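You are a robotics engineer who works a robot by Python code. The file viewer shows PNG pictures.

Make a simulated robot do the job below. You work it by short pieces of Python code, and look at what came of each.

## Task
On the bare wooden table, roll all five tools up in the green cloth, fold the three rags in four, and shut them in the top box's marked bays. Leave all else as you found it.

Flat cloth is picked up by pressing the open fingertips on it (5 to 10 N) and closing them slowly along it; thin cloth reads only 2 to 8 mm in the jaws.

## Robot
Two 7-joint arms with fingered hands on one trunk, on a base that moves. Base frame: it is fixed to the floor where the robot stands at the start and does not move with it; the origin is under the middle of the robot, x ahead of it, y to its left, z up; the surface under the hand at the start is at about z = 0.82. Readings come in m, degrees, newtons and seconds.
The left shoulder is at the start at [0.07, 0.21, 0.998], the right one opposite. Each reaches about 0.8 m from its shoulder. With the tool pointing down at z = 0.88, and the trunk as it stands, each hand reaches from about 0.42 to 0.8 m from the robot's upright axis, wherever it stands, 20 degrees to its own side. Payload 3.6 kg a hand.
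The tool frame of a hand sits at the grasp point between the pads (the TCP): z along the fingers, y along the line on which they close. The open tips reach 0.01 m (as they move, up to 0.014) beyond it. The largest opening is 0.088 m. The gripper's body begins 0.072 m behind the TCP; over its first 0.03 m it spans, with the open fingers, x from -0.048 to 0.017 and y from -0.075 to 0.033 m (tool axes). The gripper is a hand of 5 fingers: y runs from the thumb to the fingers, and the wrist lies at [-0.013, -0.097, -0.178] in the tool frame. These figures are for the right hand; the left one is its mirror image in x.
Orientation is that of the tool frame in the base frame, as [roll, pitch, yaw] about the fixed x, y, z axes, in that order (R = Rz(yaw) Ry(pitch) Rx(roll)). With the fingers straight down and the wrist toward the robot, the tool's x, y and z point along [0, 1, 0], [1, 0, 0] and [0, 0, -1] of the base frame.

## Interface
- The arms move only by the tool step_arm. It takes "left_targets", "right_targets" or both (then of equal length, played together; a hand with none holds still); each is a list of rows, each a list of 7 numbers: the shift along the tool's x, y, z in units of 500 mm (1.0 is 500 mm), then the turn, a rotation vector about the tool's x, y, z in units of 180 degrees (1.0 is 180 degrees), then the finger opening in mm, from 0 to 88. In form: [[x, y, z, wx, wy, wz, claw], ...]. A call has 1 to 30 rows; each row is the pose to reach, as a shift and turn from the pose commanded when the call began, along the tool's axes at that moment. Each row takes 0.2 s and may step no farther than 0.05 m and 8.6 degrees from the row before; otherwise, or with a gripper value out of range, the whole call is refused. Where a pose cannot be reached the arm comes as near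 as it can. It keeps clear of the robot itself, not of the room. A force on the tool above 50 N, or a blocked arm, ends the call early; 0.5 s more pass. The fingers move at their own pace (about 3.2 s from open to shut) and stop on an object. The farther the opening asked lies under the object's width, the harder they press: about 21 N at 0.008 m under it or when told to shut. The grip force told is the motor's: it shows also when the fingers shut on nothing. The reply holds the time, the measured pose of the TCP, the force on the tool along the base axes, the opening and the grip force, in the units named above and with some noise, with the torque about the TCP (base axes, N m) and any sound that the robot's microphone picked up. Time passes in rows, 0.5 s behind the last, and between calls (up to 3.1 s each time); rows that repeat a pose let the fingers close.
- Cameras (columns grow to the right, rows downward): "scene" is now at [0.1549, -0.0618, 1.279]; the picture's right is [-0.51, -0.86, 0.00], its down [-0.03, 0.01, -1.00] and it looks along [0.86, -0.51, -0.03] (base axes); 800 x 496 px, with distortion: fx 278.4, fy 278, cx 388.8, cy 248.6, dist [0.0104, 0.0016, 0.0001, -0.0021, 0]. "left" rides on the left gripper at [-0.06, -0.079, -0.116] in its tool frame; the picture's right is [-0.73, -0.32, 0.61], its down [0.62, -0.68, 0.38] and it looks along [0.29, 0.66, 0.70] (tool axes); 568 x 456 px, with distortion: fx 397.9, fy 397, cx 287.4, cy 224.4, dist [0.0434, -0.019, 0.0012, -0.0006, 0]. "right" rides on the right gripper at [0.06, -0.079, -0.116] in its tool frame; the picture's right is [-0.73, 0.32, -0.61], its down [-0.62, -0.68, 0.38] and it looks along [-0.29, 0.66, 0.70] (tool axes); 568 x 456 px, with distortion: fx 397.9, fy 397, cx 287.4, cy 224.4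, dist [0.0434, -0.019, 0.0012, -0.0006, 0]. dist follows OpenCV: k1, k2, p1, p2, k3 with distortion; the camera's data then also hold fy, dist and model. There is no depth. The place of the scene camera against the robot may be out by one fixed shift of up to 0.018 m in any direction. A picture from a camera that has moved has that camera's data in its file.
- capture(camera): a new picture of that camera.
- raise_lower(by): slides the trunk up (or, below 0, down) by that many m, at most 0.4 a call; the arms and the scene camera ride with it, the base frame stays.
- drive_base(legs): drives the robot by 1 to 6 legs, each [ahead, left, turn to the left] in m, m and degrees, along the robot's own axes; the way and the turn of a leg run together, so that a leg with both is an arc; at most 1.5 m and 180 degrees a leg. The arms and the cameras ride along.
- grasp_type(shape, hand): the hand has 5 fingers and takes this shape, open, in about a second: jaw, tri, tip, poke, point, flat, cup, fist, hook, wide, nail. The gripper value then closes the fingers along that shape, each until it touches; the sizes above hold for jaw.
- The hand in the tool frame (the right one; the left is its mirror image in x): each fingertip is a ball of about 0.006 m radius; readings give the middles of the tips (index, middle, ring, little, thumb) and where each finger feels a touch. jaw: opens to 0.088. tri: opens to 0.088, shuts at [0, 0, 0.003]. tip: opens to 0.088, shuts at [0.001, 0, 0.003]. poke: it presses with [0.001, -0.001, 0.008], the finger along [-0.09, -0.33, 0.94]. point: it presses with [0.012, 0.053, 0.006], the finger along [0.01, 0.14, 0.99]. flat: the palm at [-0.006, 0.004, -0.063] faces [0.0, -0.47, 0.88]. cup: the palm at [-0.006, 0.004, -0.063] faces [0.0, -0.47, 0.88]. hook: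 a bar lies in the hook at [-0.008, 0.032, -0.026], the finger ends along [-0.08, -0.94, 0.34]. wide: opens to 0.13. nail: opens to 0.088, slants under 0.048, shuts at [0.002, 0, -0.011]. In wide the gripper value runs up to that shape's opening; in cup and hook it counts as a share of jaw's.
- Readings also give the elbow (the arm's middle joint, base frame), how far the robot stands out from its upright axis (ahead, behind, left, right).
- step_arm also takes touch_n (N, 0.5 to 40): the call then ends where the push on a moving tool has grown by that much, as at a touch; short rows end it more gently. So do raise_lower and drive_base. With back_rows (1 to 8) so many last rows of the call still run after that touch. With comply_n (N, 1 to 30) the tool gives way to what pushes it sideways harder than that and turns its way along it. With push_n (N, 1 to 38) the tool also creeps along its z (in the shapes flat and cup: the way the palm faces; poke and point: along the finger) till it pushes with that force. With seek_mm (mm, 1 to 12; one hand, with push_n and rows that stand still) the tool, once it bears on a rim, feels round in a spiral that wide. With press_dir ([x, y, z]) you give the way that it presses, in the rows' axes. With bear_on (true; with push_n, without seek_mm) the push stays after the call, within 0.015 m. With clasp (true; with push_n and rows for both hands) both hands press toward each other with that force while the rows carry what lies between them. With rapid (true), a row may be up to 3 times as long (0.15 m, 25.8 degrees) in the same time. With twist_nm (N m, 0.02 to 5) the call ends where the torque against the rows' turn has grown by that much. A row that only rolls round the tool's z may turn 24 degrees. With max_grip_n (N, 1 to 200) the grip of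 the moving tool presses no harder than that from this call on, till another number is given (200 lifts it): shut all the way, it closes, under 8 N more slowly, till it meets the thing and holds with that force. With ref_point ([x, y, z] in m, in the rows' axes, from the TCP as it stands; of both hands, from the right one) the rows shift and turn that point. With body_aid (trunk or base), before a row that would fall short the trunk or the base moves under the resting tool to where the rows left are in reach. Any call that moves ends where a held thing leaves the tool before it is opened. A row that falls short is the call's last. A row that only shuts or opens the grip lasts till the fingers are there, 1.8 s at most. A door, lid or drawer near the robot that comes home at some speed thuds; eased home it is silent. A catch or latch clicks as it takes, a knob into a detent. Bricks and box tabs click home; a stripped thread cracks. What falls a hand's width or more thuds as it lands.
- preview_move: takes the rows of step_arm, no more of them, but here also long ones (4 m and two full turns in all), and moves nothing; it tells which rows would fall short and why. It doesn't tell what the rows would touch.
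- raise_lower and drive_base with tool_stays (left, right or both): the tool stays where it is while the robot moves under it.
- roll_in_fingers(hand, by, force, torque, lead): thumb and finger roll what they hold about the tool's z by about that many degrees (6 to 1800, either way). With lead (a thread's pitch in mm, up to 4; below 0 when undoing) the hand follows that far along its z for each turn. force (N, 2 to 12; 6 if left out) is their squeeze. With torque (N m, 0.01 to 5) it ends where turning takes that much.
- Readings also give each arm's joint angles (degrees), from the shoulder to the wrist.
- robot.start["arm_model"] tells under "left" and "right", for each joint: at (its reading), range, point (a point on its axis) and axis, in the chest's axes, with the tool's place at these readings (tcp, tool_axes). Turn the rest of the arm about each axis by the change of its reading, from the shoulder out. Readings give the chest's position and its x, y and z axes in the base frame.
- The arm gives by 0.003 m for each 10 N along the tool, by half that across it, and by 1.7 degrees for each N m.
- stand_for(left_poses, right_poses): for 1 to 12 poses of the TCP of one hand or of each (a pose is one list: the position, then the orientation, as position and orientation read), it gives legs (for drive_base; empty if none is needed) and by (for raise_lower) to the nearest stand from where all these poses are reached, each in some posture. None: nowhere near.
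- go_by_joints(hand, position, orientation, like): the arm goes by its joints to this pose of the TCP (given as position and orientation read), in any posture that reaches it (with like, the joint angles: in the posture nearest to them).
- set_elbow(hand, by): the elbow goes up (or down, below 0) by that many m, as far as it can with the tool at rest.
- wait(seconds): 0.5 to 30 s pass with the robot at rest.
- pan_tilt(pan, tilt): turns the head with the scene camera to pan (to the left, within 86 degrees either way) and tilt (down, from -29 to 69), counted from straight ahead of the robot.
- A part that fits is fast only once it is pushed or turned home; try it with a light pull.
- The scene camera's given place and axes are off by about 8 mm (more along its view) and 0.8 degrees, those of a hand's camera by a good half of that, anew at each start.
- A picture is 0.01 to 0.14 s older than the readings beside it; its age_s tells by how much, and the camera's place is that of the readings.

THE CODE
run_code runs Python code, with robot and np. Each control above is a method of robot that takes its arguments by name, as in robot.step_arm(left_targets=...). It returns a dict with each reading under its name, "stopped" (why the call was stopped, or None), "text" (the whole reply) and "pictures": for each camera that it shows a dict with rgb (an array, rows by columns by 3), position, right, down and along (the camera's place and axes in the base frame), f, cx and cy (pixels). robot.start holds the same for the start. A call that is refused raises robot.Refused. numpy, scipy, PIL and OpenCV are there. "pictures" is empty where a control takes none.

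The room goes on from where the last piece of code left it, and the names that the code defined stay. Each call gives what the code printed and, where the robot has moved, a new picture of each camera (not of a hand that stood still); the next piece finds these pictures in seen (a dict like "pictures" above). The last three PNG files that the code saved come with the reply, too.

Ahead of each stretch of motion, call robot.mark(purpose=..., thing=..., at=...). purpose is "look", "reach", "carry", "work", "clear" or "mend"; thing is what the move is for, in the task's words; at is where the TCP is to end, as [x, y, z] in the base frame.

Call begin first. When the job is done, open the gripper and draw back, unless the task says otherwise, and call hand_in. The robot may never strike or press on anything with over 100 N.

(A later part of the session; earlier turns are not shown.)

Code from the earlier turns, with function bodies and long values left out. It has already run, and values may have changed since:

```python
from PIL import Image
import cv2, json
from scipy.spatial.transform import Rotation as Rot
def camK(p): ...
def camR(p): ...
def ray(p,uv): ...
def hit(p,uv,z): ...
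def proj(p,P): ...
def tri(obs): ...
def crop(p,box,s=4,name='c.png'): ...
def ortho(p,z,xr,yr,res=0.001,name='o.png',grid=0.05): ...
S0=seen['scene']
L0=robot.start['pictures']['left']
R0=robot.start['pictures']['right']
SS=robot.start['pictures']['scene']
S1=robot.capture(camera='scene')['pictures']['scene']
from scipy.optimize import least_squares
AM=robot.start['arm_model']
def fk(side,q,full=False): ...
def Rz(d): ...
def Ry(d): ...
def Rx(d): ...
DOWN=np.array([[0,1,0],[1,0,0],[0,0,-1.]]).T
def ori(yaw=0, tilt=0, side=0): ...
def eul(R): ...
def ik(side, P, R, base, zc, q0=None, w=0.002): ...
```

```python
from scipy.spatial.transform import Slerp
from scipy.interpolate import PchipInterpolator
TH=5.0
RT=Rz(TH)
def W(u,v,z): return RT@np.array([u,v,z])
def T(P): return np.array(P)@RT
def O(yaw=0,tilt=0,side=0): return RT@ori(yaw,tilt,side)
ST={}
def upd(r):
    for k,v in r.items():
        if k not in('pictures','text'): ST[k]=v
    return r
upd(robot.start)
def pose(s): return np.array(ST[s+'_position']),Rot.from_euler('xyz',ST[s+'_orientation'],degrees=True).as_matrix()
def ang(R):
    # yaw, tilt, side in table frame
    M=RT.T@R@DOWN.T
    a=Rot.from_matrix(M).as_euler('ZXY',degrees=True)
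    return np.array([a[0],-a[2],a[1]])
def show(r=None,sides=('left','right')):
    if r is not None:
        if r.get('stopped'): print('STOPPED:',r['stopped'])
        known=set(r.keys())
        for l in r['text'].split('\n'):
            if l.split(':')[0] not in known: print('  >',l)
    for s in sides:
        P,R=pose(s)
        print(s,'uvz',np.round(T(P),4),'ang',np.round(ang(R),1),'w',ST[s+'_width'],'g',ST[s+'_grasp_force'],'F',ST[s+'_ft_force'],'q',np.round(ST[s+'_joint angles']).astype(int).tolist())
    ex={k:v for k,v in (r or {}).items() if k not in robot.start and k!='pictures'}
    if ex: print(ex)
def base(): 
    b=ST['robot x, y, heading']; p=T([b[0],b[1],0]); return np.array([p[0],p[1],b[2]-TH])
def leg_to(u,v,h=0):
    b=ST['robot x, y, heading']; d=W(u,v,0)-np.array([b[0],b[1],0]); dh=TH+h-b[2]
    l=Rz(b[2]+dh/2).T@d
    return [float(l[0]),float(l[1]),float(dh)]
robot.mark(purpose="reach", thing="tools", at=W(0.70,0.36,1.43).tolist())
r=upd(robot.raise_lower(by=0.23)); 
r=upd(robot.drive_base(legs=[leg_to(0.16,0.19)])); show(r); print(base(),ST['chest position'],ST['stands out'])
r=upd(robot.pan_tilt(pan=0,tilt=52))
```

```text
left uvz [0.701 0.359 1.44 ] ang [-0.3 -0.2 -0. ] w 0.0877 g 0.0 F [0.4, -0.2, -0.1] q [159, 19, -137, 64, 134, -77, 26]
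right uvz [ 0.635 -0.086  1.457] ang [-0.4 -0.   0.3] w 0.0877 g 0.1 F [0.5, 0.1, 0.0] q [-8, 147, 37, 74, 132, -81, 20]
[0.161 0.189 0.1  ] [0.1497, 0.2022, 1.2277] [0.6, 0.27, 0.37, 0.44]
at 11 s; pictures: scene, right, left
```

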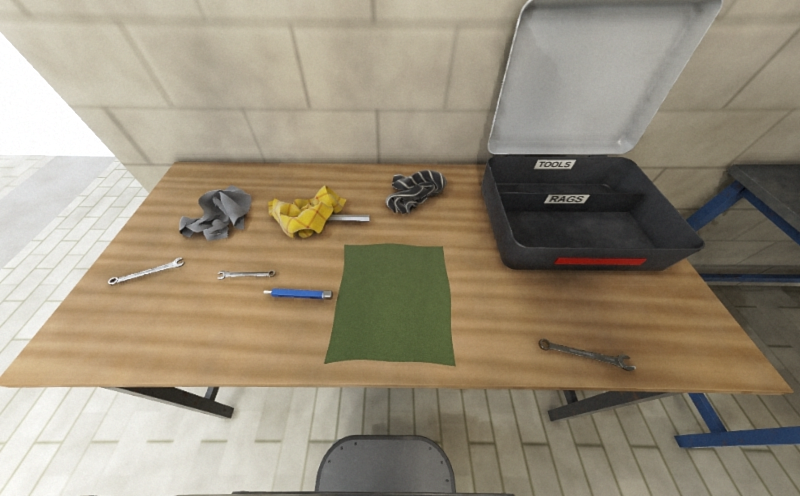

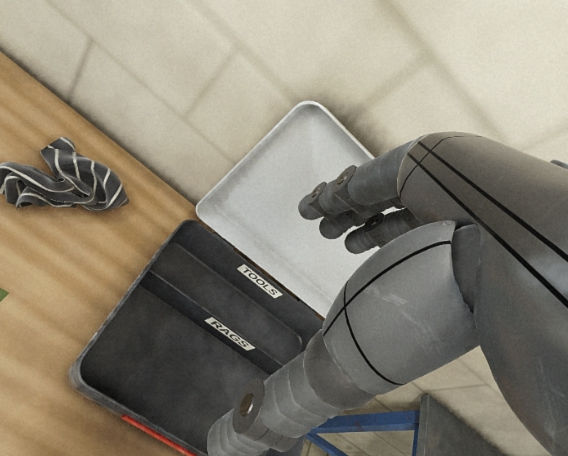

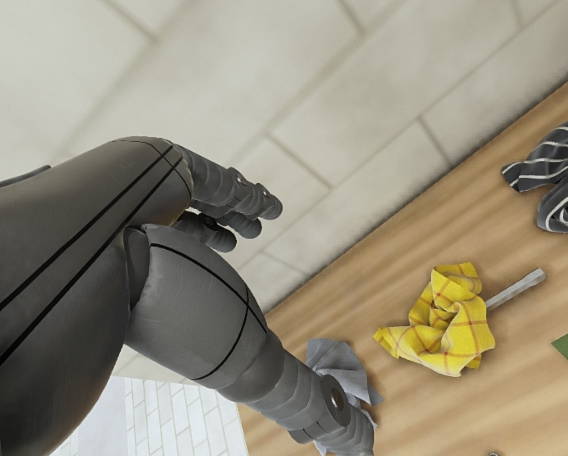

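```python
S2=seen['scene'];L2=seen['left'];R2=seen['right']
CAL={'scene':np.zeros(6),'left':np.zeros(6),'right':np.zeros(6)}
def tf(p,name,cal=None):
    c=CAL[name] if cal is None else cal
    R=camR(p); q=dict(p)
    pos=np.array(p['position'])+R@c[:3]; R=R@Rot.from_rotvec(c[3:6]).as_matrix()
    q['position']=RT.T@pos; R=RT.T@R
    q['right'],q['down'],q['along']=R.T
    return q
def cropg(p,box,s=4,name='c.png',step=10):
    im=Image.fromarray(p['rgb']).crop(box); im=np.array(im.resize((im.width*s,im.height*s),Image.BICUBIC))
    for x in range((box[0]//step+1)*step,box[2],step):
        X=int((x-box[0]+0.5)*s); cv2.line(im,(X,0),(X,8),(255,0,0),1); 
        if x%(2*step)==0: cv2.putText(im,str(x),(X-10,20),0,0.4,(255,0,0),1)
    for y in range((box[1]//step+1)*step,box[3],step):
        Y=int((y-box[1]+0.5)*s); cv2.line(im,(0,Y),(8,Y),(255,0,0),1)
        if y%(2*step)==0: cv2.putText(im,str(y),(10,Y+4),0,0.4,(255,0,0),1)
    Image.fromarray(im).save(name)
def subpix(p,uv,w=3):
    g=cv2.cvtColor(p['rgb'],cv2.COLOR_RGB2GRAY)
    c=np.array(uv,'f4').reshape(-1,1,2).copy()
    cv2.cornerSubPix(g,c,(w,w),(-1,-1),(3,30,0.01)); return c.reshape(-1,2)
ortho(tf(S2,'scene'),0.82,(0.38,1.18),(-0.65,1.05),0.0011,'o.png')
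crop(S2,(470,130,720,290),6,'a.png'); crop(R2,(0,180,340,456),4,'b.png')
```

```text
at 11 s; pictures: o.png, a.png, b.png
```

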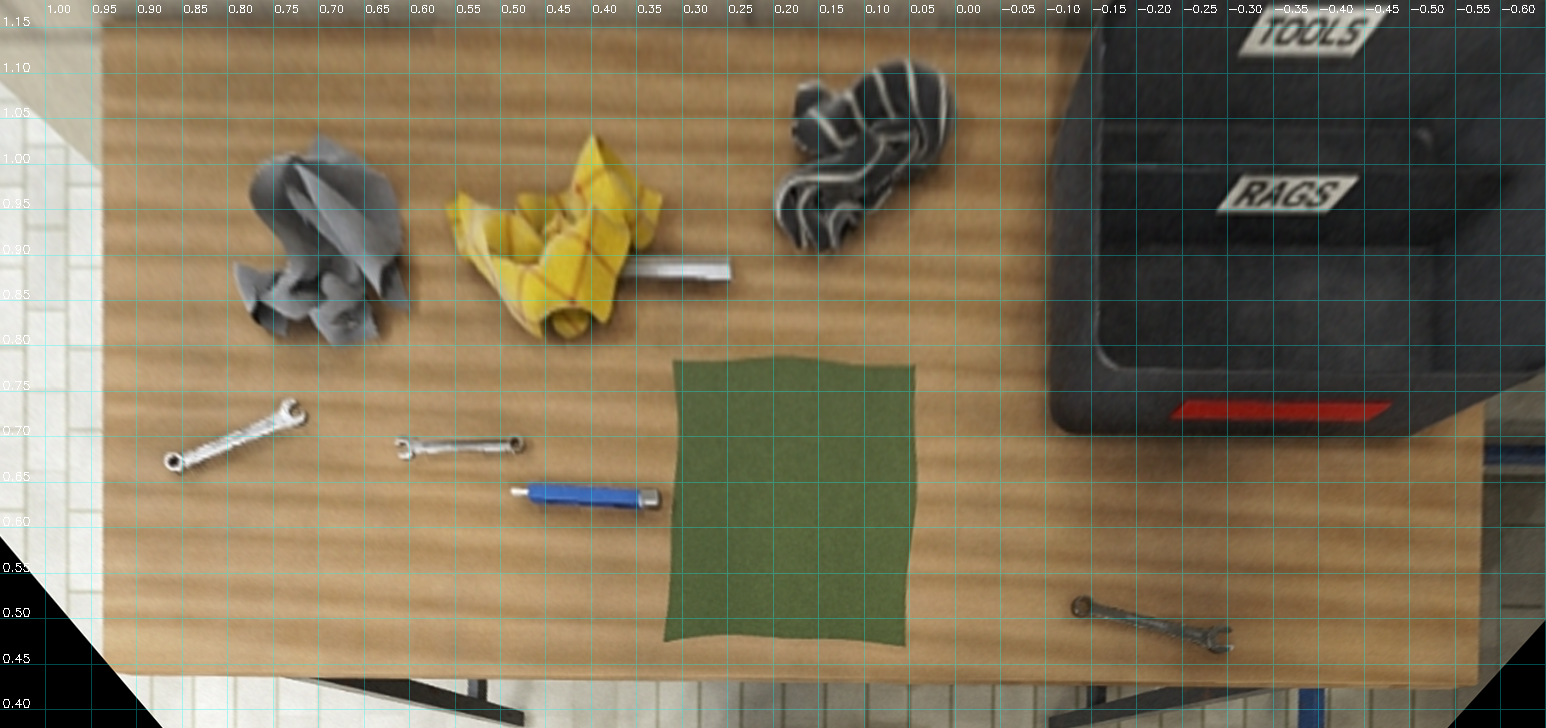

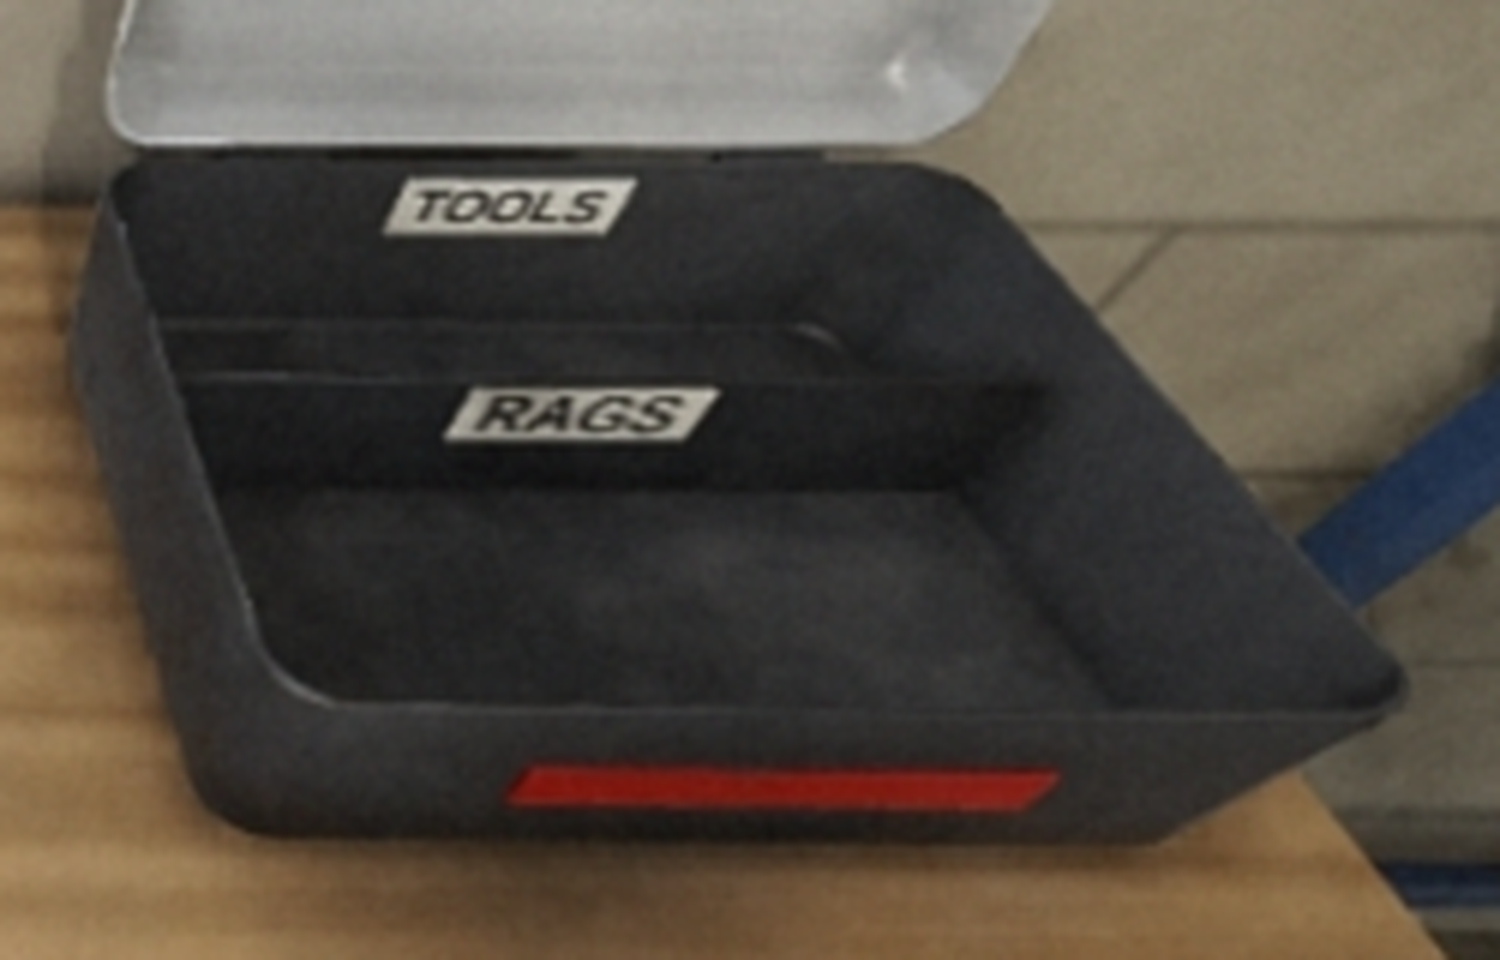

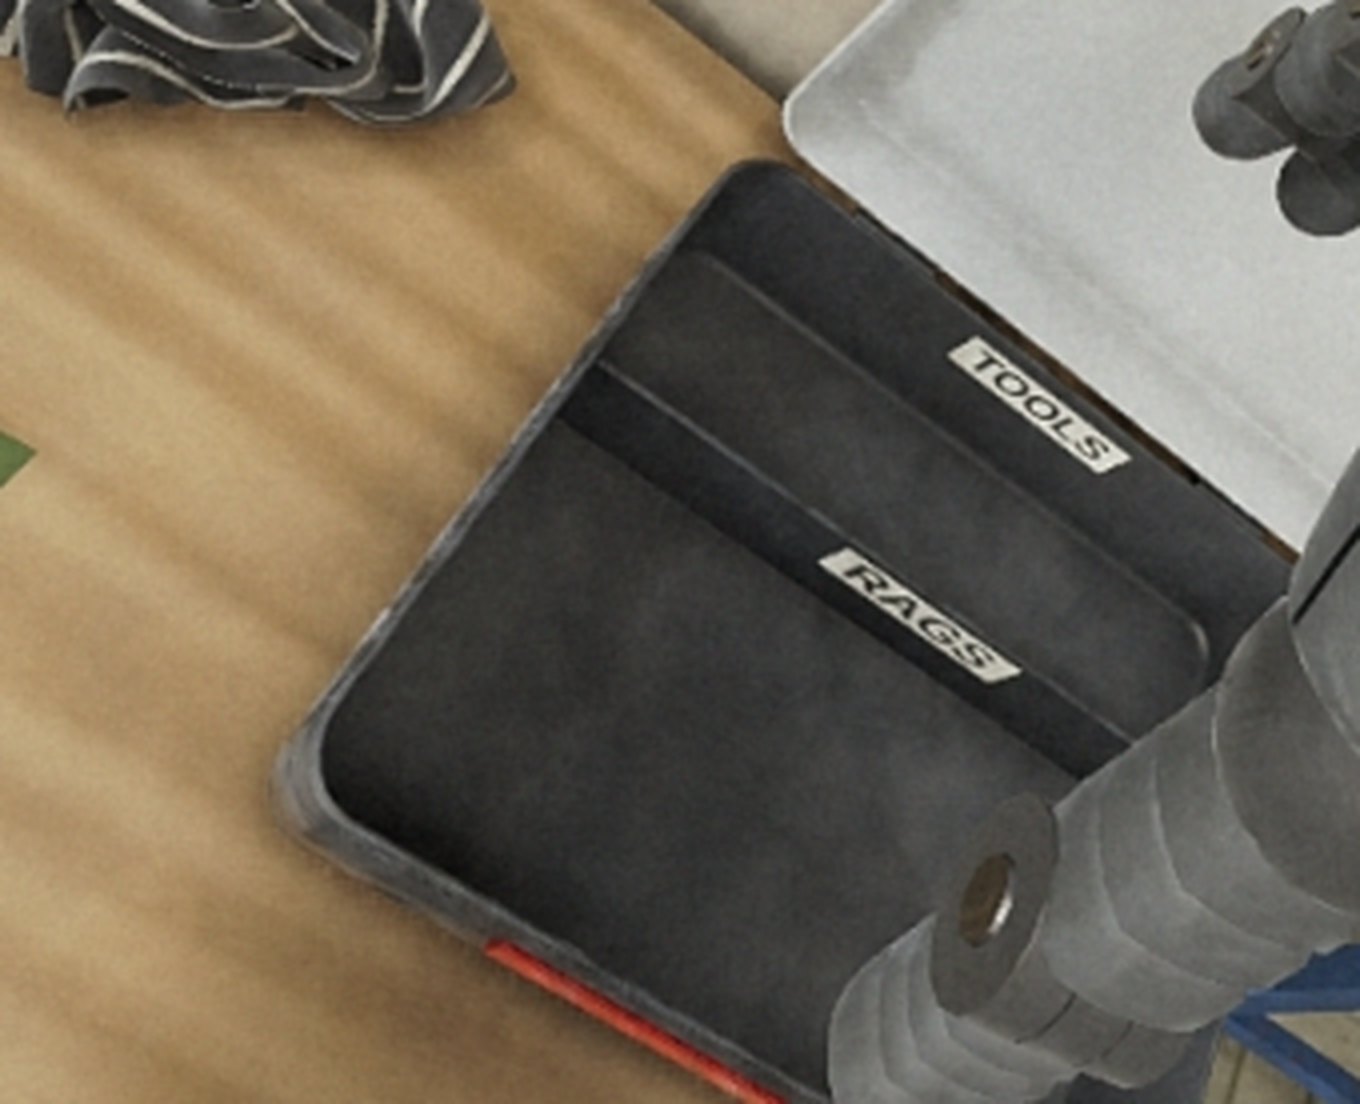

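```python
def rows_from(side,poses,start=None):
    P0,R0_=start if start is not None else pose(side)
    rows=[]
    for P,R,g in poses:
        rows.append(list(R0_.T@(np.array(P)-P0)/0.5)+list(Rot.from_matrix(R0_.T@R).as_rotvec()/np.pi)+[float(g)])
    return [[float(x) for x in r] for r in rows]
GRIP={'left':88.,'right':88.}
def curve(side,wps,start=None,smooth=True):
    # wps: list of (uvz,(yaw,tilt,side),grip) in table frame; returns dense function of s in[0,1] and a cost length
    P0,R0_=start if start is not None else pose(side)
    pts=[np.r_[T(P0),ang(R0_),GRIP[side]]]
    for w in wps:
        p=pts[-1].copy()
        if w[0] is not None: p[:3]=w[0]
        if len(w)>1 and w[1] is not None: p[3:6]=(list(w[1])+[0,0])[:3]
        if len(w)>2 and w[2] is not None: p[6]=w[2]
        pts.append(p)
    return np.array(pts)
def plan(paths,step=0.04,dstep=7.0,ease=True,n=None,smooth=True):
    # paths: dict side-> array of waypoints (equal count); sampled together
    K=len(next(iter(paths.values())))
    seg=np.zeros(K-1)
    for p in paths.values():
        for i in range(K-1):
            d=np.linalg.norm(p[i+1,:3]-p[i,:3])/step
            a=np.degrees(np.linalg.norm(Rot.from_matrix(O(*p[i,3:6]).T@O(*p[i+1,3:6])).as_rotvec()))/dstep
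            seg[i]=max(seg[i],d,a,0.3)
    s=np.r_[0,np.cumsum(seg)]
    fs={k:(PchipInterpolator(s,p) if smooth and K>2 else (lambda t,p=p:np.array([np.interp(t,s,p[:,j]) for j in range(7)]).T)) for k,p in paths.items()}
    N=n or max(1,int(np.ceil(s[-1]))+(1 if ease and s[-1]>1.5 else 0))
    while True:
        if ease and N>2:
            w=np.ones(N); w[0]=0.5; w[-1]=0.45
        else: w=np.ones(N)
        t=np.r_[0,np.cumsum(w)]/w.sum()*s[-1]; t[-1]=s[-1]
        out={k:f(t) for k,f in fs.items()}; ok=True
        for o in out.values():
            if np.linalg.norm(np.diff(o[:,:3],axis=0),axis=1).max()>min(0.047,step*1.25): ok=False
            for i in range(N):
                if np.degrees(np.linalg.norm(Rot.from_matrix(O(*o[i,3:6]).T@O(*o[i+1,3:6])).as_rotvec()))>8.1: ok=False
        if ok: break
        N+=1
    return {k:[(W(*x[:3]),O(*x[3:6]),float(np.clip(x[6],0,130))) for x in o[1:]] for k,o in out.items()}
def run(pl,quiet=False,**kw):
    N=len(next(iter(pl.values()))); start={k:pose(k) for k in pl}; i=0
    nch=int(np.ceil(N/30)); sz=int(np.ceil(N/nch))
    while i<N:
        a={k+'_targets':rows_from(k,v[i:i+sz],start[k]) for k,v in pl.items()}
        r=upd(robot.step_arm(**a,**kw))
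        for k,v in pl.items(): GRIP[k]=v[min(i+sz,N)-1][2]
        i+=sz; start={k:pose(k) for k in pl}
        if r['stopped']: break
    if not quiet: show(r,tuple(pl))
    return r
def go(left=None,right=None,step=0.04,dstep=7.0,ease=True,n=None,smooth=True,hold=0,preview=False,**kw):
    paths={k:curve(k,w) for k,w in(('left',left),('right',right)) if w is not None}
    pl=plan(paths,step,dstep,ease,n,smooth)
    for k in pl: pl[k]=pl[k]+[pl[k][-1]]*hold
    if preview:
        a={}
        for k,v in pl.items():
            if len(v)>30: v=[v[int(round(i))] for i in np.linspace(0,len(v)-1,30)]
            a[k+'_targets']=rows_from(k,v)
        r=robot.preview_move(**a); print(len(next(iter(pl.values()))),'rows;',r['text']); return r
    return run(pl,**kw)
def ikT(side,uvz,a,b=None,zc=None,q0=None):
    b=base() if b is None else b
    bb=W(b[0],b[1],0); 
    q,e,ea,el=ik(side,W(*uvz),O(*a),(bb[0],bb[1],b[2]+TH),zc or ST['chest position'][2],q0)
    return np.round(q),round(e,4),round(ea,1),T(el)
go(left=[((0.625,0.395,0.93),(-3,0,0),45)],preview=True)
go(right=[((0.48,-0.215,0.93),(-14,0,0),30)],preview=True)
print(ikT('left',(0.625,0.395,0.93),(-3,0,0)))
print(ikT('right',(0.48,-0.215,0.93),(-14,0,0)))
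print(ikT('right',(0.48,-0.215,0.825),(-14,0,0)))
print(ikT('left',(0.87,0.32,0.83),(0,15,0)))
print(ikT('left',(0.69,0.78,0.825),(24,0,0)))
```

```text
14 rows; every row is in reach
left fingertips at the last pose, as now bent (base frame): [[0.636, 0.445, 0.929], [0.637, 0.459, 0.928], [0.636, 0.473, 0.931], [0.634, 0.486, 0.947], [0.537, 0.446, 0.929]]
16 rows; every row is in reach
right fingertips at the last pose, as now bent (base frame): [[0.545, -0.175, 0.929], [0.544, -0.189, 0.928], [0.542, -0.203, 0.931], [0.538, -0.215, 0.947], [0.446, -0.164, 0.93]]
(array([ 24.,  51., -38., 127.,  29., -80.,  49.]), np.float64(0.0), np.float64(0.0), array([0.334, 0.627, 1.047]))
(array([ 48., 110., -88., 139.,  23., -40.,  82.]), np.float64(0.0), np.float64(0.0), array([ 0.173, -0.319,  1.28 ]))
(array([ 17.,  95., -75., 125.,  -5., -40., 107.]), np.float64(0.0), np.float64(0.0), array([ 0.239, -0.329,  1.227]))
(array([ 42.,   8., -35.,  53.,   2., -40.,  35.]), np.float64(0.0), np.float64(0.0), array([0.452, 0.427, 1.017]))
(array([ 25.,  57., -25.,  57.,  55., -41.,  12.]), np.float64(0.0), np.float64(0.0), array([0.329, 0.65 , 1.078]))
at 11 s; pictures: scene
```

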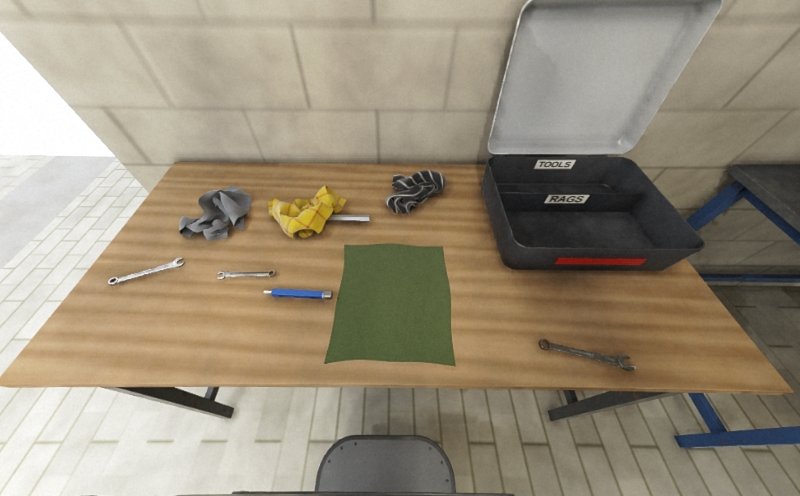

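```python
for q0 in ([-20,45,-20,125,0,-60,40],[-10,60,-40,125,0,-60,60],[-30,35,-10,120,0,-70,30]):
    print(ikT('right',(0.48,-0.215,0.93),(-14,0,0),q0=np.array(q0,float)))
    print(ikT('right',(0.48,-0.215,0.825),(-14,0,0),q0=np.array(q0,float)))
    print(ikT('right',(0.68,0.17,0.86),(0,0,0),q0=np.array(q0,float)))
```

```text
(array([-43.,  40.,  38., 139.,  40., -71.,  25.]), np.float64(0.0), np.float64(0.0), array([ 0.094, -0.23 ,  1.048]))
(array([-48.,  47.,  20., 125.,  24., -49.,  38.]), np.float64(0.0), np.float64(0.0), array([ 0.098, -0.251,  1.071]))
(array([ 49.,  22., -75.,  98.,  18., -80.,  72.]), np.float64(0.0), np.float64(0.0), array([ 0.458, -0.109,  1.04 ]))
(array([-47.,  44.,  39., 139.,  40., -68.,  29.]), np.float64(0.0), np.float64(0.0), array([ 0.092, -0.246,  1.069]))
(array([ -7.,  96., -52., 125.,  -7., -40., 111.]), np.float64(0.0), np.float64(0.0), array([ 0.249, -0.328,  1.234]))
(array([ 49.,  22., -75.,  98.,  18., -80.,  72.]), np.float64(0.0), np.float64(0.0), array([ 0.458, -0.109,  1.041]))
(array([-39.,  36.,  38., 139.,  39., -75.,  20.]), np.float64(0.0), np.float64(0.0), array([ 0.098, -0.214,  1.027]))
(array([-44.,  39.,  22., 125.,  27., -53.,  27.]), np.float64(0.0), np.float64(0.0), array([ 0.089, -0.221,  1.041]))
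(array([ 49.,  22., -75.,  98.,  18., -80.,  72.]), np.float64(0.0001), np.float64(0.0), array([ 0.458, -0.109,  1.04 ]))
at 11 s; pictures: none, as the robot has not moved
```

```python
robot.mark(purpose="reach", thing="tool (right spanner)", at=W(0.48,-0.215,0.825).tolist())
r=upd(robot.go_by_joints(hand='right',position=W(0.47,-0.215,0.92).tolist(),orientation=eul(O(-14,0,0)).tolist(),like=[-43,40,38,139,40,-71,25])); show(r,('right',))
robot.mark(purpose="reach", thing="tool (blue)", at=W(0.625,0.39,0.83).tolist())
r=go(left=[((0.615,0.39,0.91),(-3,0,0),48)],step=0.045)
def cap(c): 
    return robot.capture(camera=c)['pictures'][c]
L3=cap('left');R3=cap('right');S3=cap('scene')
ortho(tf(L3,'left'),0.828,(0.55,0.95),(0.15,0.65),0.0005,'a.png',grid=0.02)
ortho(tf(R3,'right'),0.824,(0.40,0.65),(-0.35,-0.05),0.0004,'b.png',grid=0.02)
```

```text
right uvz [ 0.47  -0.215  0.92 ] ang [-14.1  -0.1   0.1] w 0.0877 g 0.0 F [0.4, 0.1, -0.4] q [-45, 37, 38, 140, 39, -70, 23]
left uvz [0.615 0.39  0.909] ang [-2.7 -0.1  0. ] w 0.0469 g 0.1 F [0.0, -0.1, 0.5] q [93, 59, -124, 128, 30, -59, 91]
{"left joints allow a turn about the tool's z of": [40.0, -100.0]}
at 18 s; pictures: scene, right, left, a.png, b.png
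```

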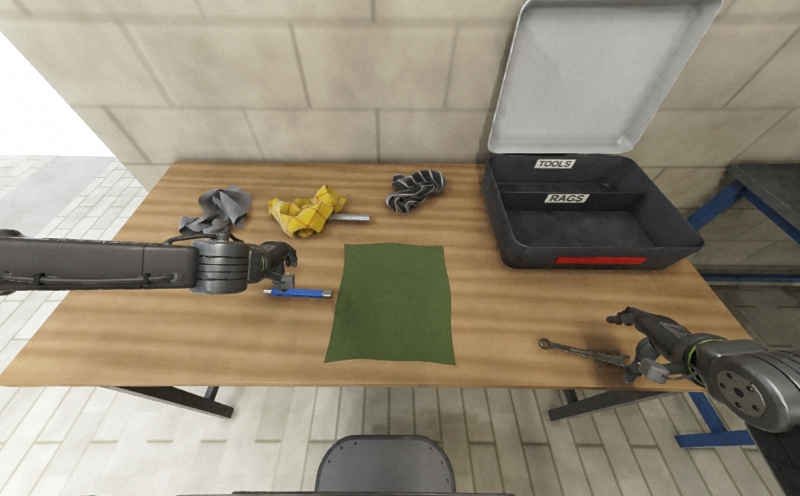

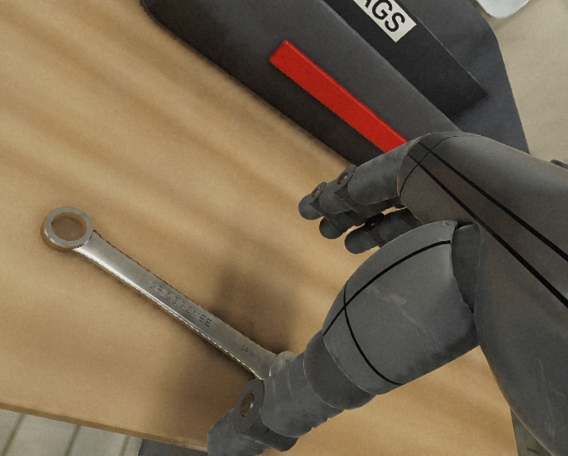

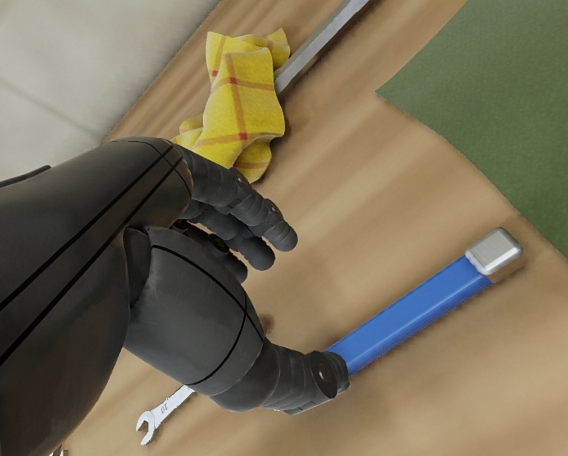

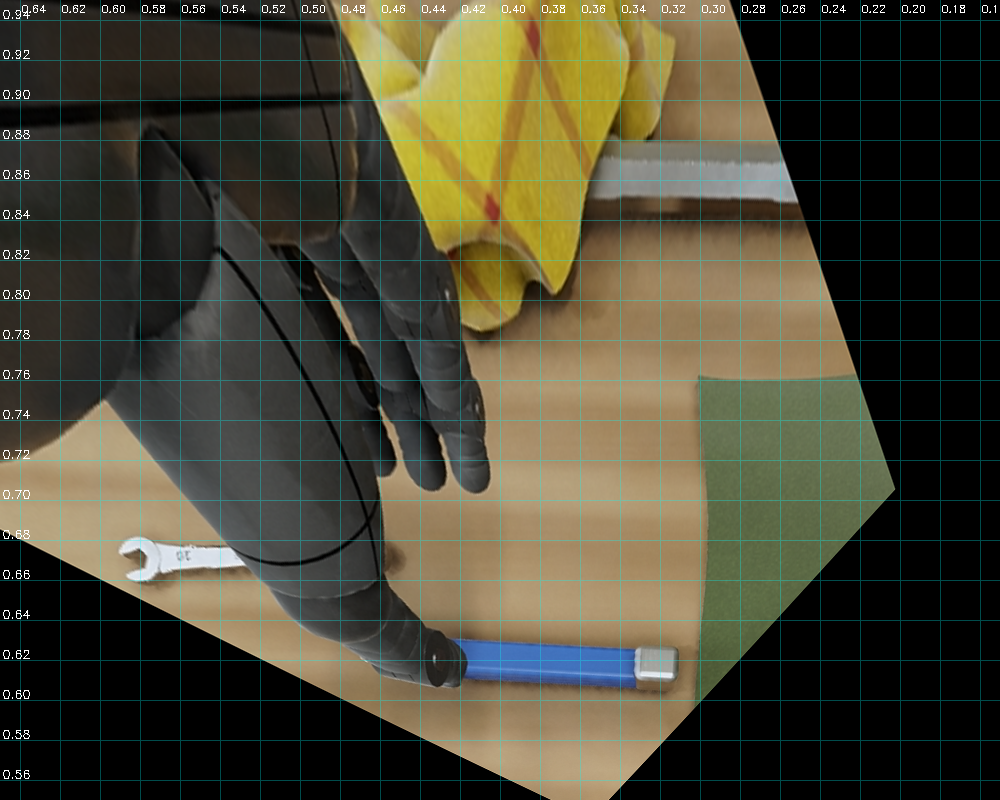

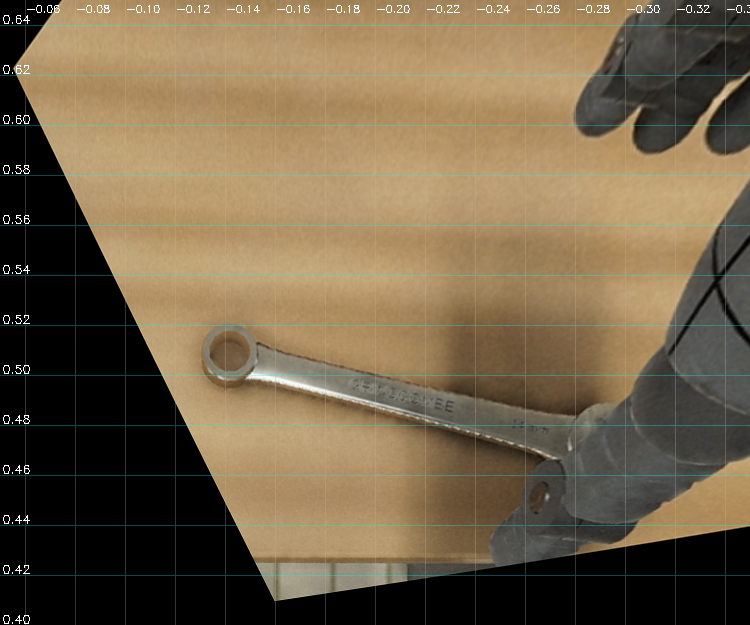

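```python
def tipsW(s):
    P,R=pose(s); return P+np.array(ST[s+'_fingertips'])@R.T
def mark_pts(p,uv,box,s=4,name='c.png',rad=None):
    im=Image.fromarray(p['rgb']).crop(box); im=np.array(im.resize((im.width*s,im.height*s),Image.BICUBIC))
    for i,x in enumerate(uv):
        c=(int((x[0]-box[0]+0.5)*s),int((x[1]-box[1]+0.5)*s))
        cv2.circle(im,c,2,(255,0,0),-1)
        if rad is not None: cv2.circle(im,c,int(rad[i]*s),(255,255,0),1)
    if name: Image.fromarray(im).save(name)
    return im
ims=[]
for s,p in(('left',L3),('right',R3)):
    t=tipsW(s); uv=proj(p,t); rad=0.006*p['f']/np.linalg.norm(t-p['position'],axis=1); print(uv)
    ims.append(mark_pts(p,uv,(190,170,390,456),4,None,rad))
Image.fromarray(np.hstack(ims)).save('a.png')
t=tipsW('right');uv=proj(S3,t);print(uv)
i1=mark_pts(S3,uv,(590,295,690,395),8,None,0.006*278/np.linalg.norm(t-S3['position'],axis=1))
t=tipsW('left');uv=proj(S3,t);print(uv)
i2=mark_pts(S3,uv,(235,215,335,315),8,None,0.006*278/np.linalg.norm(t-S3['position'],axis=1))
Image.fromarray(np.hstack([i2,i1])).save('b.png')
crop(R3,(240,0,440,130),6,'c.png')
```

```text
[[282.416 238.966]
 [259.251 257.756]
 [231.398 273.952]
 [200.218 285.688]
 [325.297 376.413]]
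[[307.534 208.422]
 [325.636 225.687]
 [352.324 243.232]
 [395.791 249.923]
 [224.989 439.157]]
[[611.946 322.077]
 [619.071 323.608]
 [629.418 324.894]
 [643.766 323.891]
 [630.7   379.03 ]]
[[298.179 268.96 ]
 [291.781 268.601]
 [284.78  267.335]
 [278.094 265.344]
 [287.866 293.369]]
at 18 s; pictures: a.png, b.png, c.png
```

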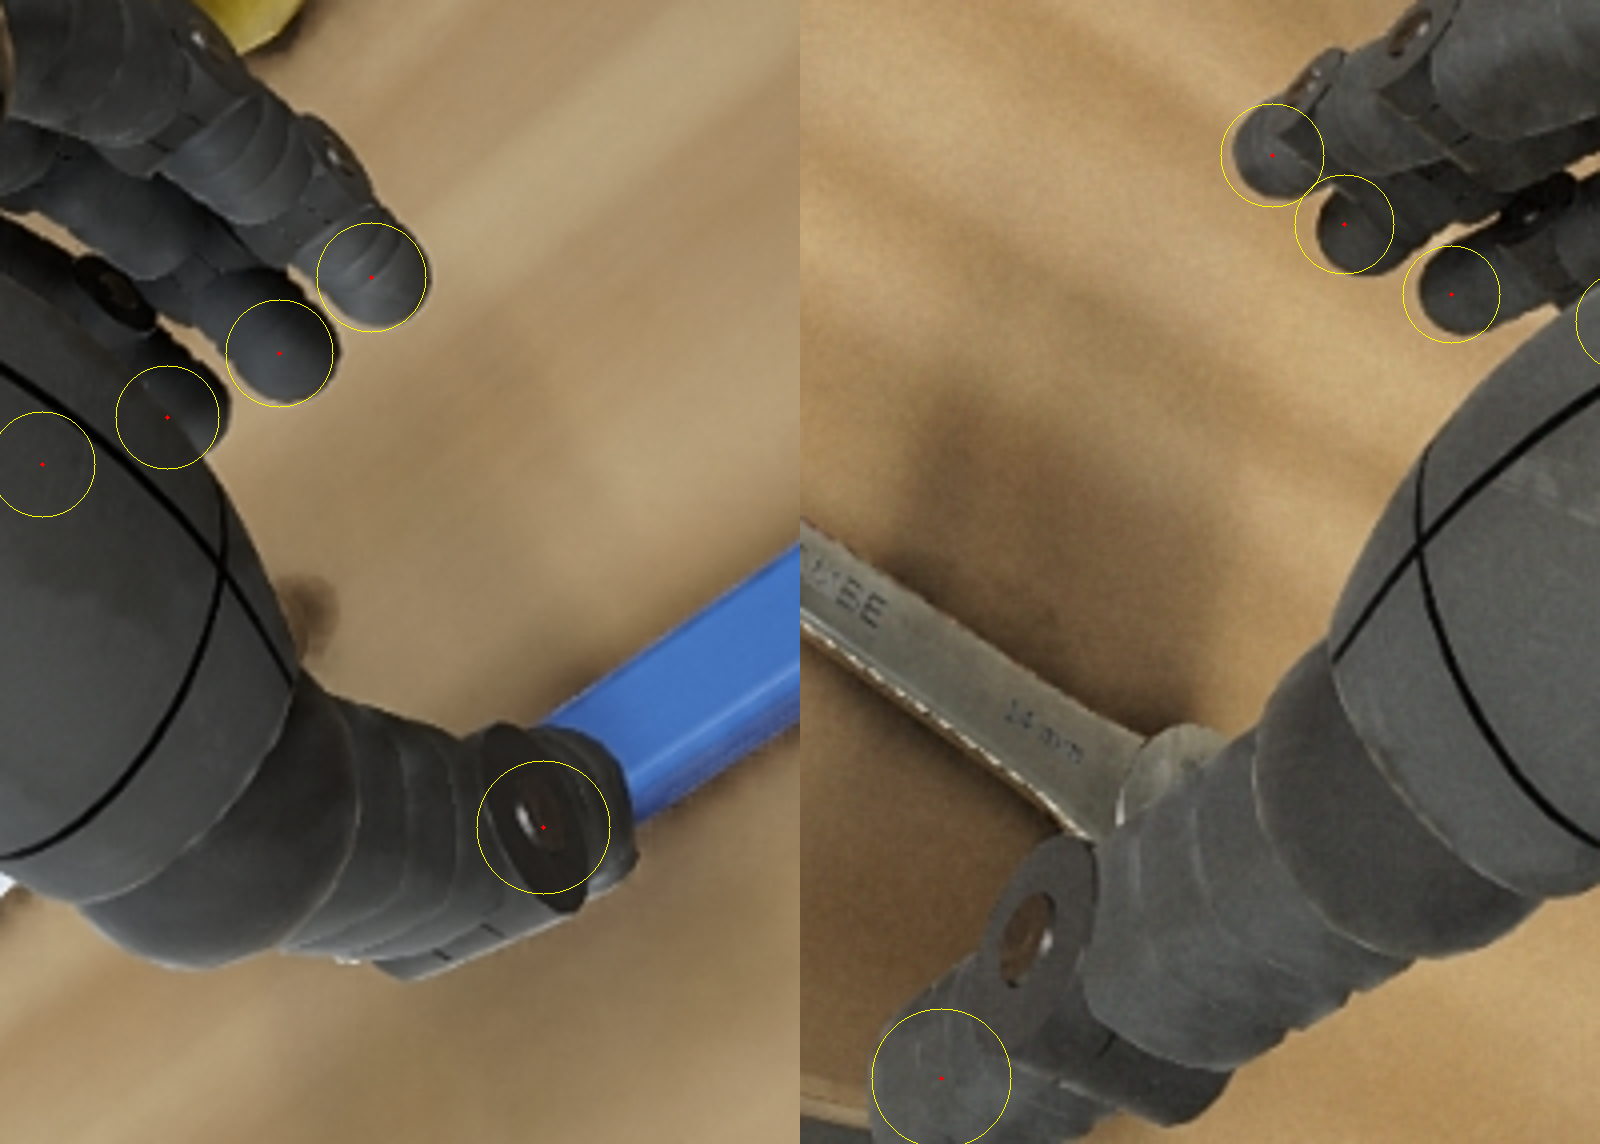

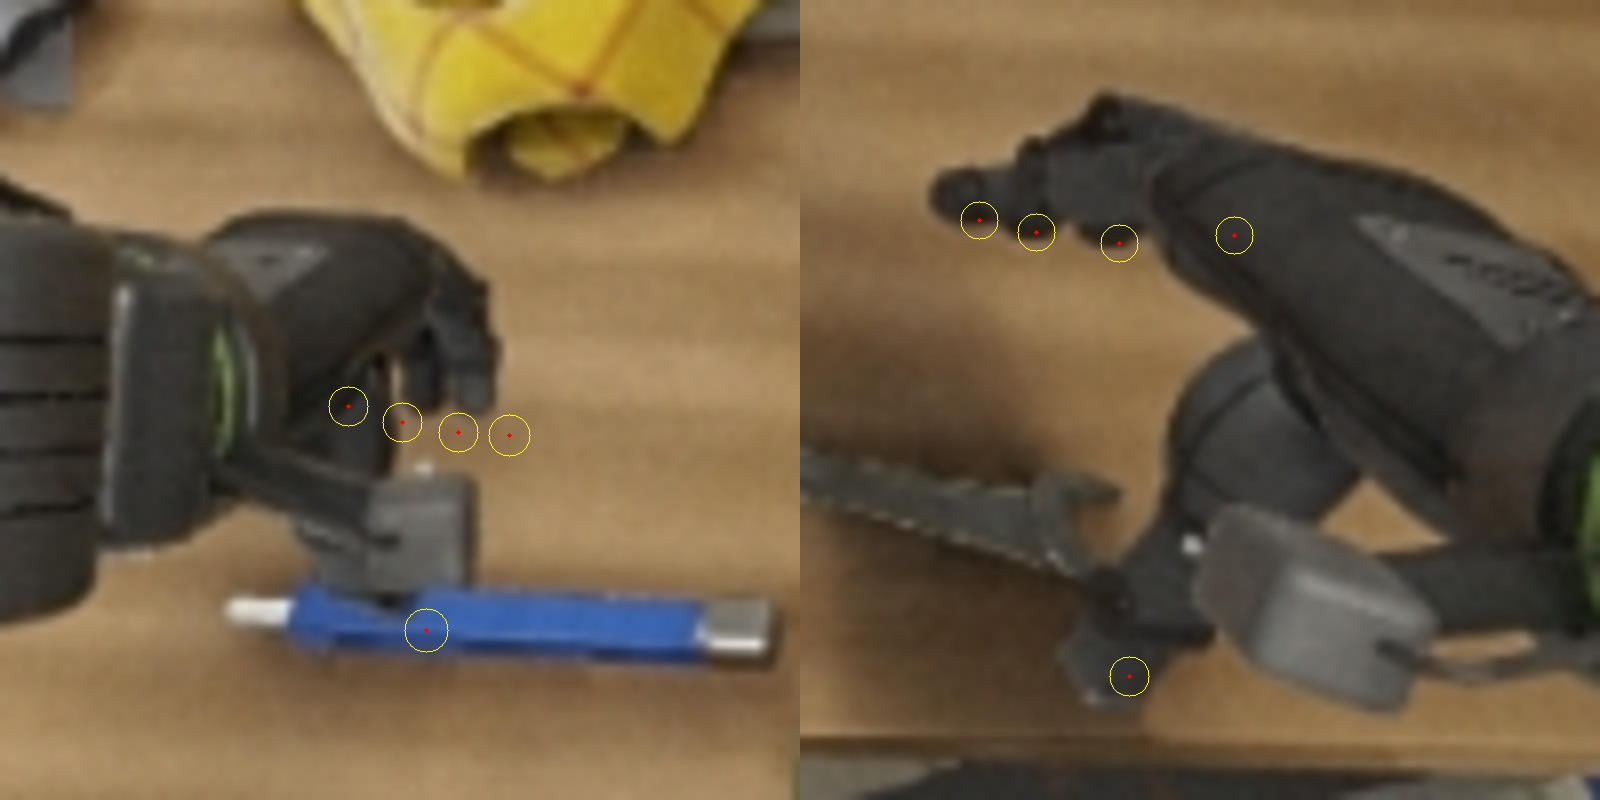

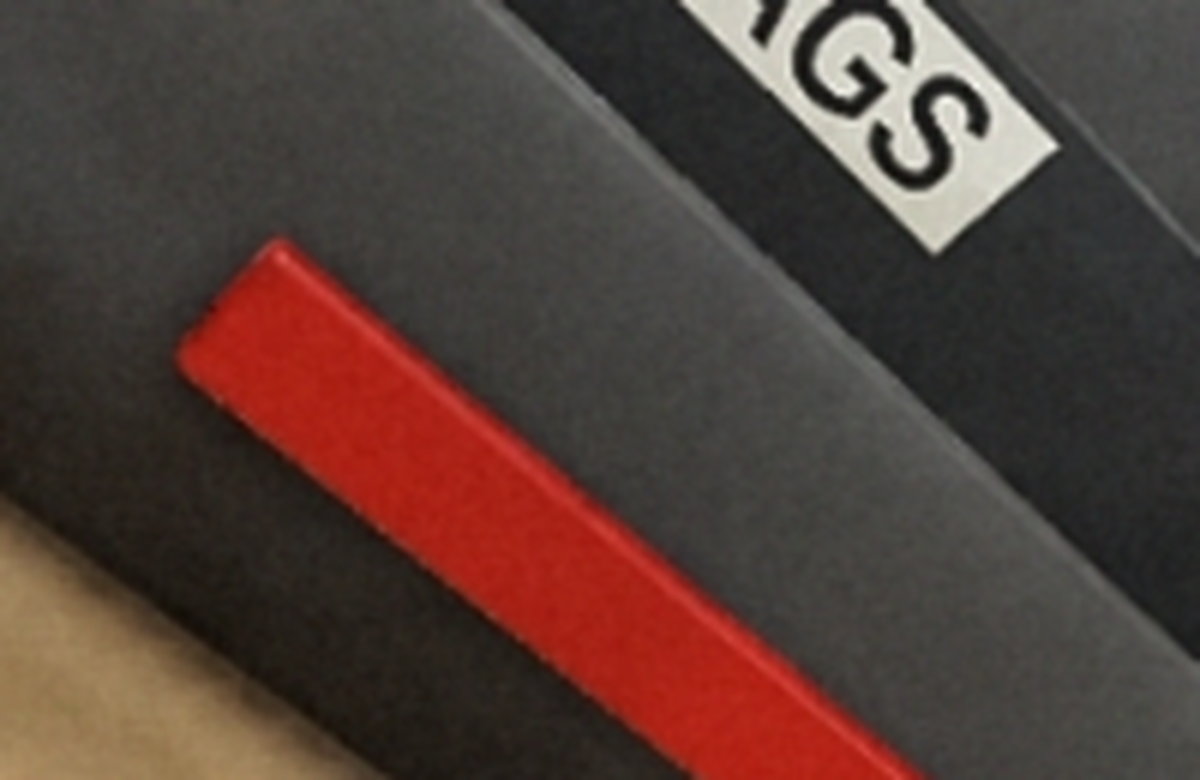

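```python
def px(b,s,X,Y): return (b[0]+X/s-0.5,b[1]+Y/s-0.5)
OBS=[]
def add(p,cam,b,s,d):
    for k,(X,Y) in d.items(): OBS.append((p,cam,k,px(b,s,X,Y)))
add(S2,'scene',(470,130),6,dict(t1=(403,178),t2=(638,179),t3=(606,236),t4=(383,235),r1=(475,388),r2=(722,389),r3=(683,445),r4=(443,442),s1=(535,765),s2=(1062,772),s3=(1020,810),s4=(507,805)))
add(R2,'right',(0,180),4,dict(t1=(974,336),t2=(1131,457),t3=(1104,474),t4=(947,355),r1=(843,548),r2=(1023,670),r3=(996,684),r4=(819,563),FR=(37,452)))
add(R0,'right',(0,0),3,dict(t1=(703,158),t2=(846,287),t3=(820,317),t4=(677,193),r1=(603,297),r2=(763,427),r3=(738,454),r4=(577,329),s1=(313,497),s2=(692,752),s3=(673,770),s4=(296,519)))
add(SS,'scene',(170,220),4,dict(t1=(365,564),t2=(520,528),t3=(521,567),t4=(367,606),r1=(407,671),r2=(579,621),r3=(580,666),r4=(408,718),s1=(412,918),s2=(790,764),s3=(790,803),s4=(413,965)))
add(S0,'scene',(400,0),3,dict(t1=(221,301),t2=(340,301),t3=(331,337),t4=(215,337),r1=(245,379),r2=(374,379),r3=(363,416),r4=(236,416),s1=(246,511),s2=(532,512),s3=(520,542),s4=(239,540),Aring=(180,746)))
add(S0,'scene',(0,90),4,dict(FL=(1050,335),FR=(1475,344),NR=(1415,714),NL=(801,710),Cring=(691,415)))
add(S1,'scene',(200,120),4,dict(FL=(1087,421),FR=(1526,586),NR=(1327,961),NL=(792,652),Cring=(802,387)))
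add(L0,'left',(200,0),3,dict(FL=(322,979),FR=(730,634),Cring=(153,1343)))
add(R3,'right',(240,0),6,dict(r2=(1060,147),r3=(937,256),s1=(277,238),s4=(175,358)))
s2=tf(S2,'scene',np.zeros(6))
for k,P in dict(FL=(0.7835,0.311),FR=(0.778,0.043),NR=(0.4685,0.0555),NL=(0.474,0.3205),Aring=(0.5125,-0.139),Cring=(0.692,0.4825)).items():
    OBS.append((S2,'scene',k,tuple(proj(s2,[*P,0.82])[0])))
OBS.append((L3,'left','FL',tuple(proj(tf(L3,'left',np.zeros(6)),[0.7625,0.301,0.828])[0])))
OBS.append((R3,'right','Aring',tuple(proj(tf(R3,'right',np.zeros(6)),[0.5092,-0.1415,0.824])[0])))
OBS.append((L2,'left','FL',(551,343)))
FIX=[]
tl=T(tipsW('left'));tr=T(tipsW('right'))
for i,XY in enumerate([(374,278),(284,350),(177,412)]): FIX.append((L3,'left',tl[i],px((190,170),4,*XY),2.))
for i,XY in enumerate([(482,152),(566,228),(667,288)]): FIX.append((R3,'right',tr[i],px((190,170),4,*XY),2.))
for i,XY in enumerate([(468,392),(420,388)]): FIX.append((S3,'scene',tl[i],px((235,215),8,*XY),1.))
FIX.append((S3,'scene',tr[0],px((590,295),8,155,197),1.))
def BA(zt=None,verbose=True):
    names=sorted({o[2] for o in OBS}); X0=[]
    for n in names: X0.append(tri([(tf(o[0],o[1]),o[3]) for o in OBS if o[2]==n])[0])
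    cams=['scene','left','right']
    def f(x):
        c={k:x[6*i:6*i+6] for i,k in enumerate(cams)}; z=x[18]; X=dict(zip(names,x[19:].reshape(-1,3))); res=[]; cache={}
        def g(p,k):
            if id(p) not in cache: cache[id(p)]=tf(p,k,c[k])
            return cache[id(p)]
        for p,k,n,uv in OBS: res+=list((proj(g(p,k),X[n])[0]-uv)/0.7)
        for p,k,P,uv,s in FIX: res+=list((proj(g(p,k),P)[0]-uv)/s)
        for k in cams:
            res+=list(c[k][:3]/(0.01 if k=='scene' else 0.003))+list(c[k][3:]/np.radians(0.7 if k=='scene' else 0.4))
        for n in('FL','FR','NR','NL'): res.append((X[n][2]-z-0.002)/0.001)
        if zt: res.append((z-zt)/0.0005)
        return np.array(res)
    s=least_squares(f,np.r_[CAL['scene'],CAL['left'],CAL['right'],0.82,np.ravel(X0)],loss='soft_l1',x_scale=0.01)
    for i,k in enumerate(cams): CAL[k]=s.x[6*i:6*i+6]
    X=dict(zip(names,s.x[19:].reshape(-1,3)))
    if verbose:
        for k in cams: print(k,CAL[k][:3]*1000,np.degrees(CAL[k][3:]))
        print('z',s.x[18],'rms',np.sqrt(np.mean(s.fun[:2*len(OBS)]**2))*0.7); print({k:np.round(v,4).tolist() for k,v in X.items()})
        print(np.round(s.fun[2*len(OBS):2*len(OBS)+2*len(FIX)],1))
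    return X
X=BA()
```

```text
scene [5.045 6.472 2.387] [-0.338 -0.2   -0.203]
left [ 0.188 -3.55  -0.07 ] [-1.303 -0.339 -0.147]
right [-2.989  1.991 -4.049] [ 0.281  0.141 -0.165]
z 0.8232427101374721 rms 0.5364785470196881
{'Aring': [0.5061, -0.1384, 0.8238], 'Cring': [0.6724, 0.4707, 0.8295], 'FL': [0.7642, 0.3046, 0.8253], 'FR': [0.7604, 0.0442, 0.8252], 'NL': [0.4632, 0.3133, 0.825], 'NR': [0.4596, 0.0547, 0.8254], 'r1': [0.887, -0.248, 0.8931], 'r2': [0.888, -0.3587, 0.8921], 'r3': [0.8893, -0.3602, 0.8609], 'r4': [0.8878, -0.2482, 0.8616], 's1': [0.6832, -0.2037, 0.8837], 's2': [0.681, -0.4028, 0.8832], 's3': [0.6823, -0.4059, 0.8584], 's4': [0.6822, -0.2033, 0.8625], 't1': [1.0119, -0.2476, 0.9165], 't2': [1.0114, -0.3589, 0.9166], 't3': [1.0132, -0.3611, 0.8845], 't4': [1.0118, -0.2484, 0.8854]}
[ 0.6 -0.4  0.3 -0.2 -0.2 -0.   1.3 -0.5 -0.5 -1.5 -0.1 -0.3  3.5  0.5  3.1  0.7  2.4 -1. ]
at 18 s; pictures: none, as the robot has not moved
```

```python
ZT=0.823
ortho(tf(L3,'left'),ZT+0.016,(0.58,0.92),(0.2,0.62),0.0004,'a.png',grid=0.02)
ortho(tf(R3,'right'),ZT+0.005,(0.42,0.56),(-0.33,-0.1),0.0003,'b.png',grid=0.01)
ortho(tf(S2,'scene'),ZT+0.007,(0.56,0.92),(0.2,0.9),0.0005,'c.png',grid=0.02)
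```

```text
at 18 s; pictures: a.png, b.png, c.png
```

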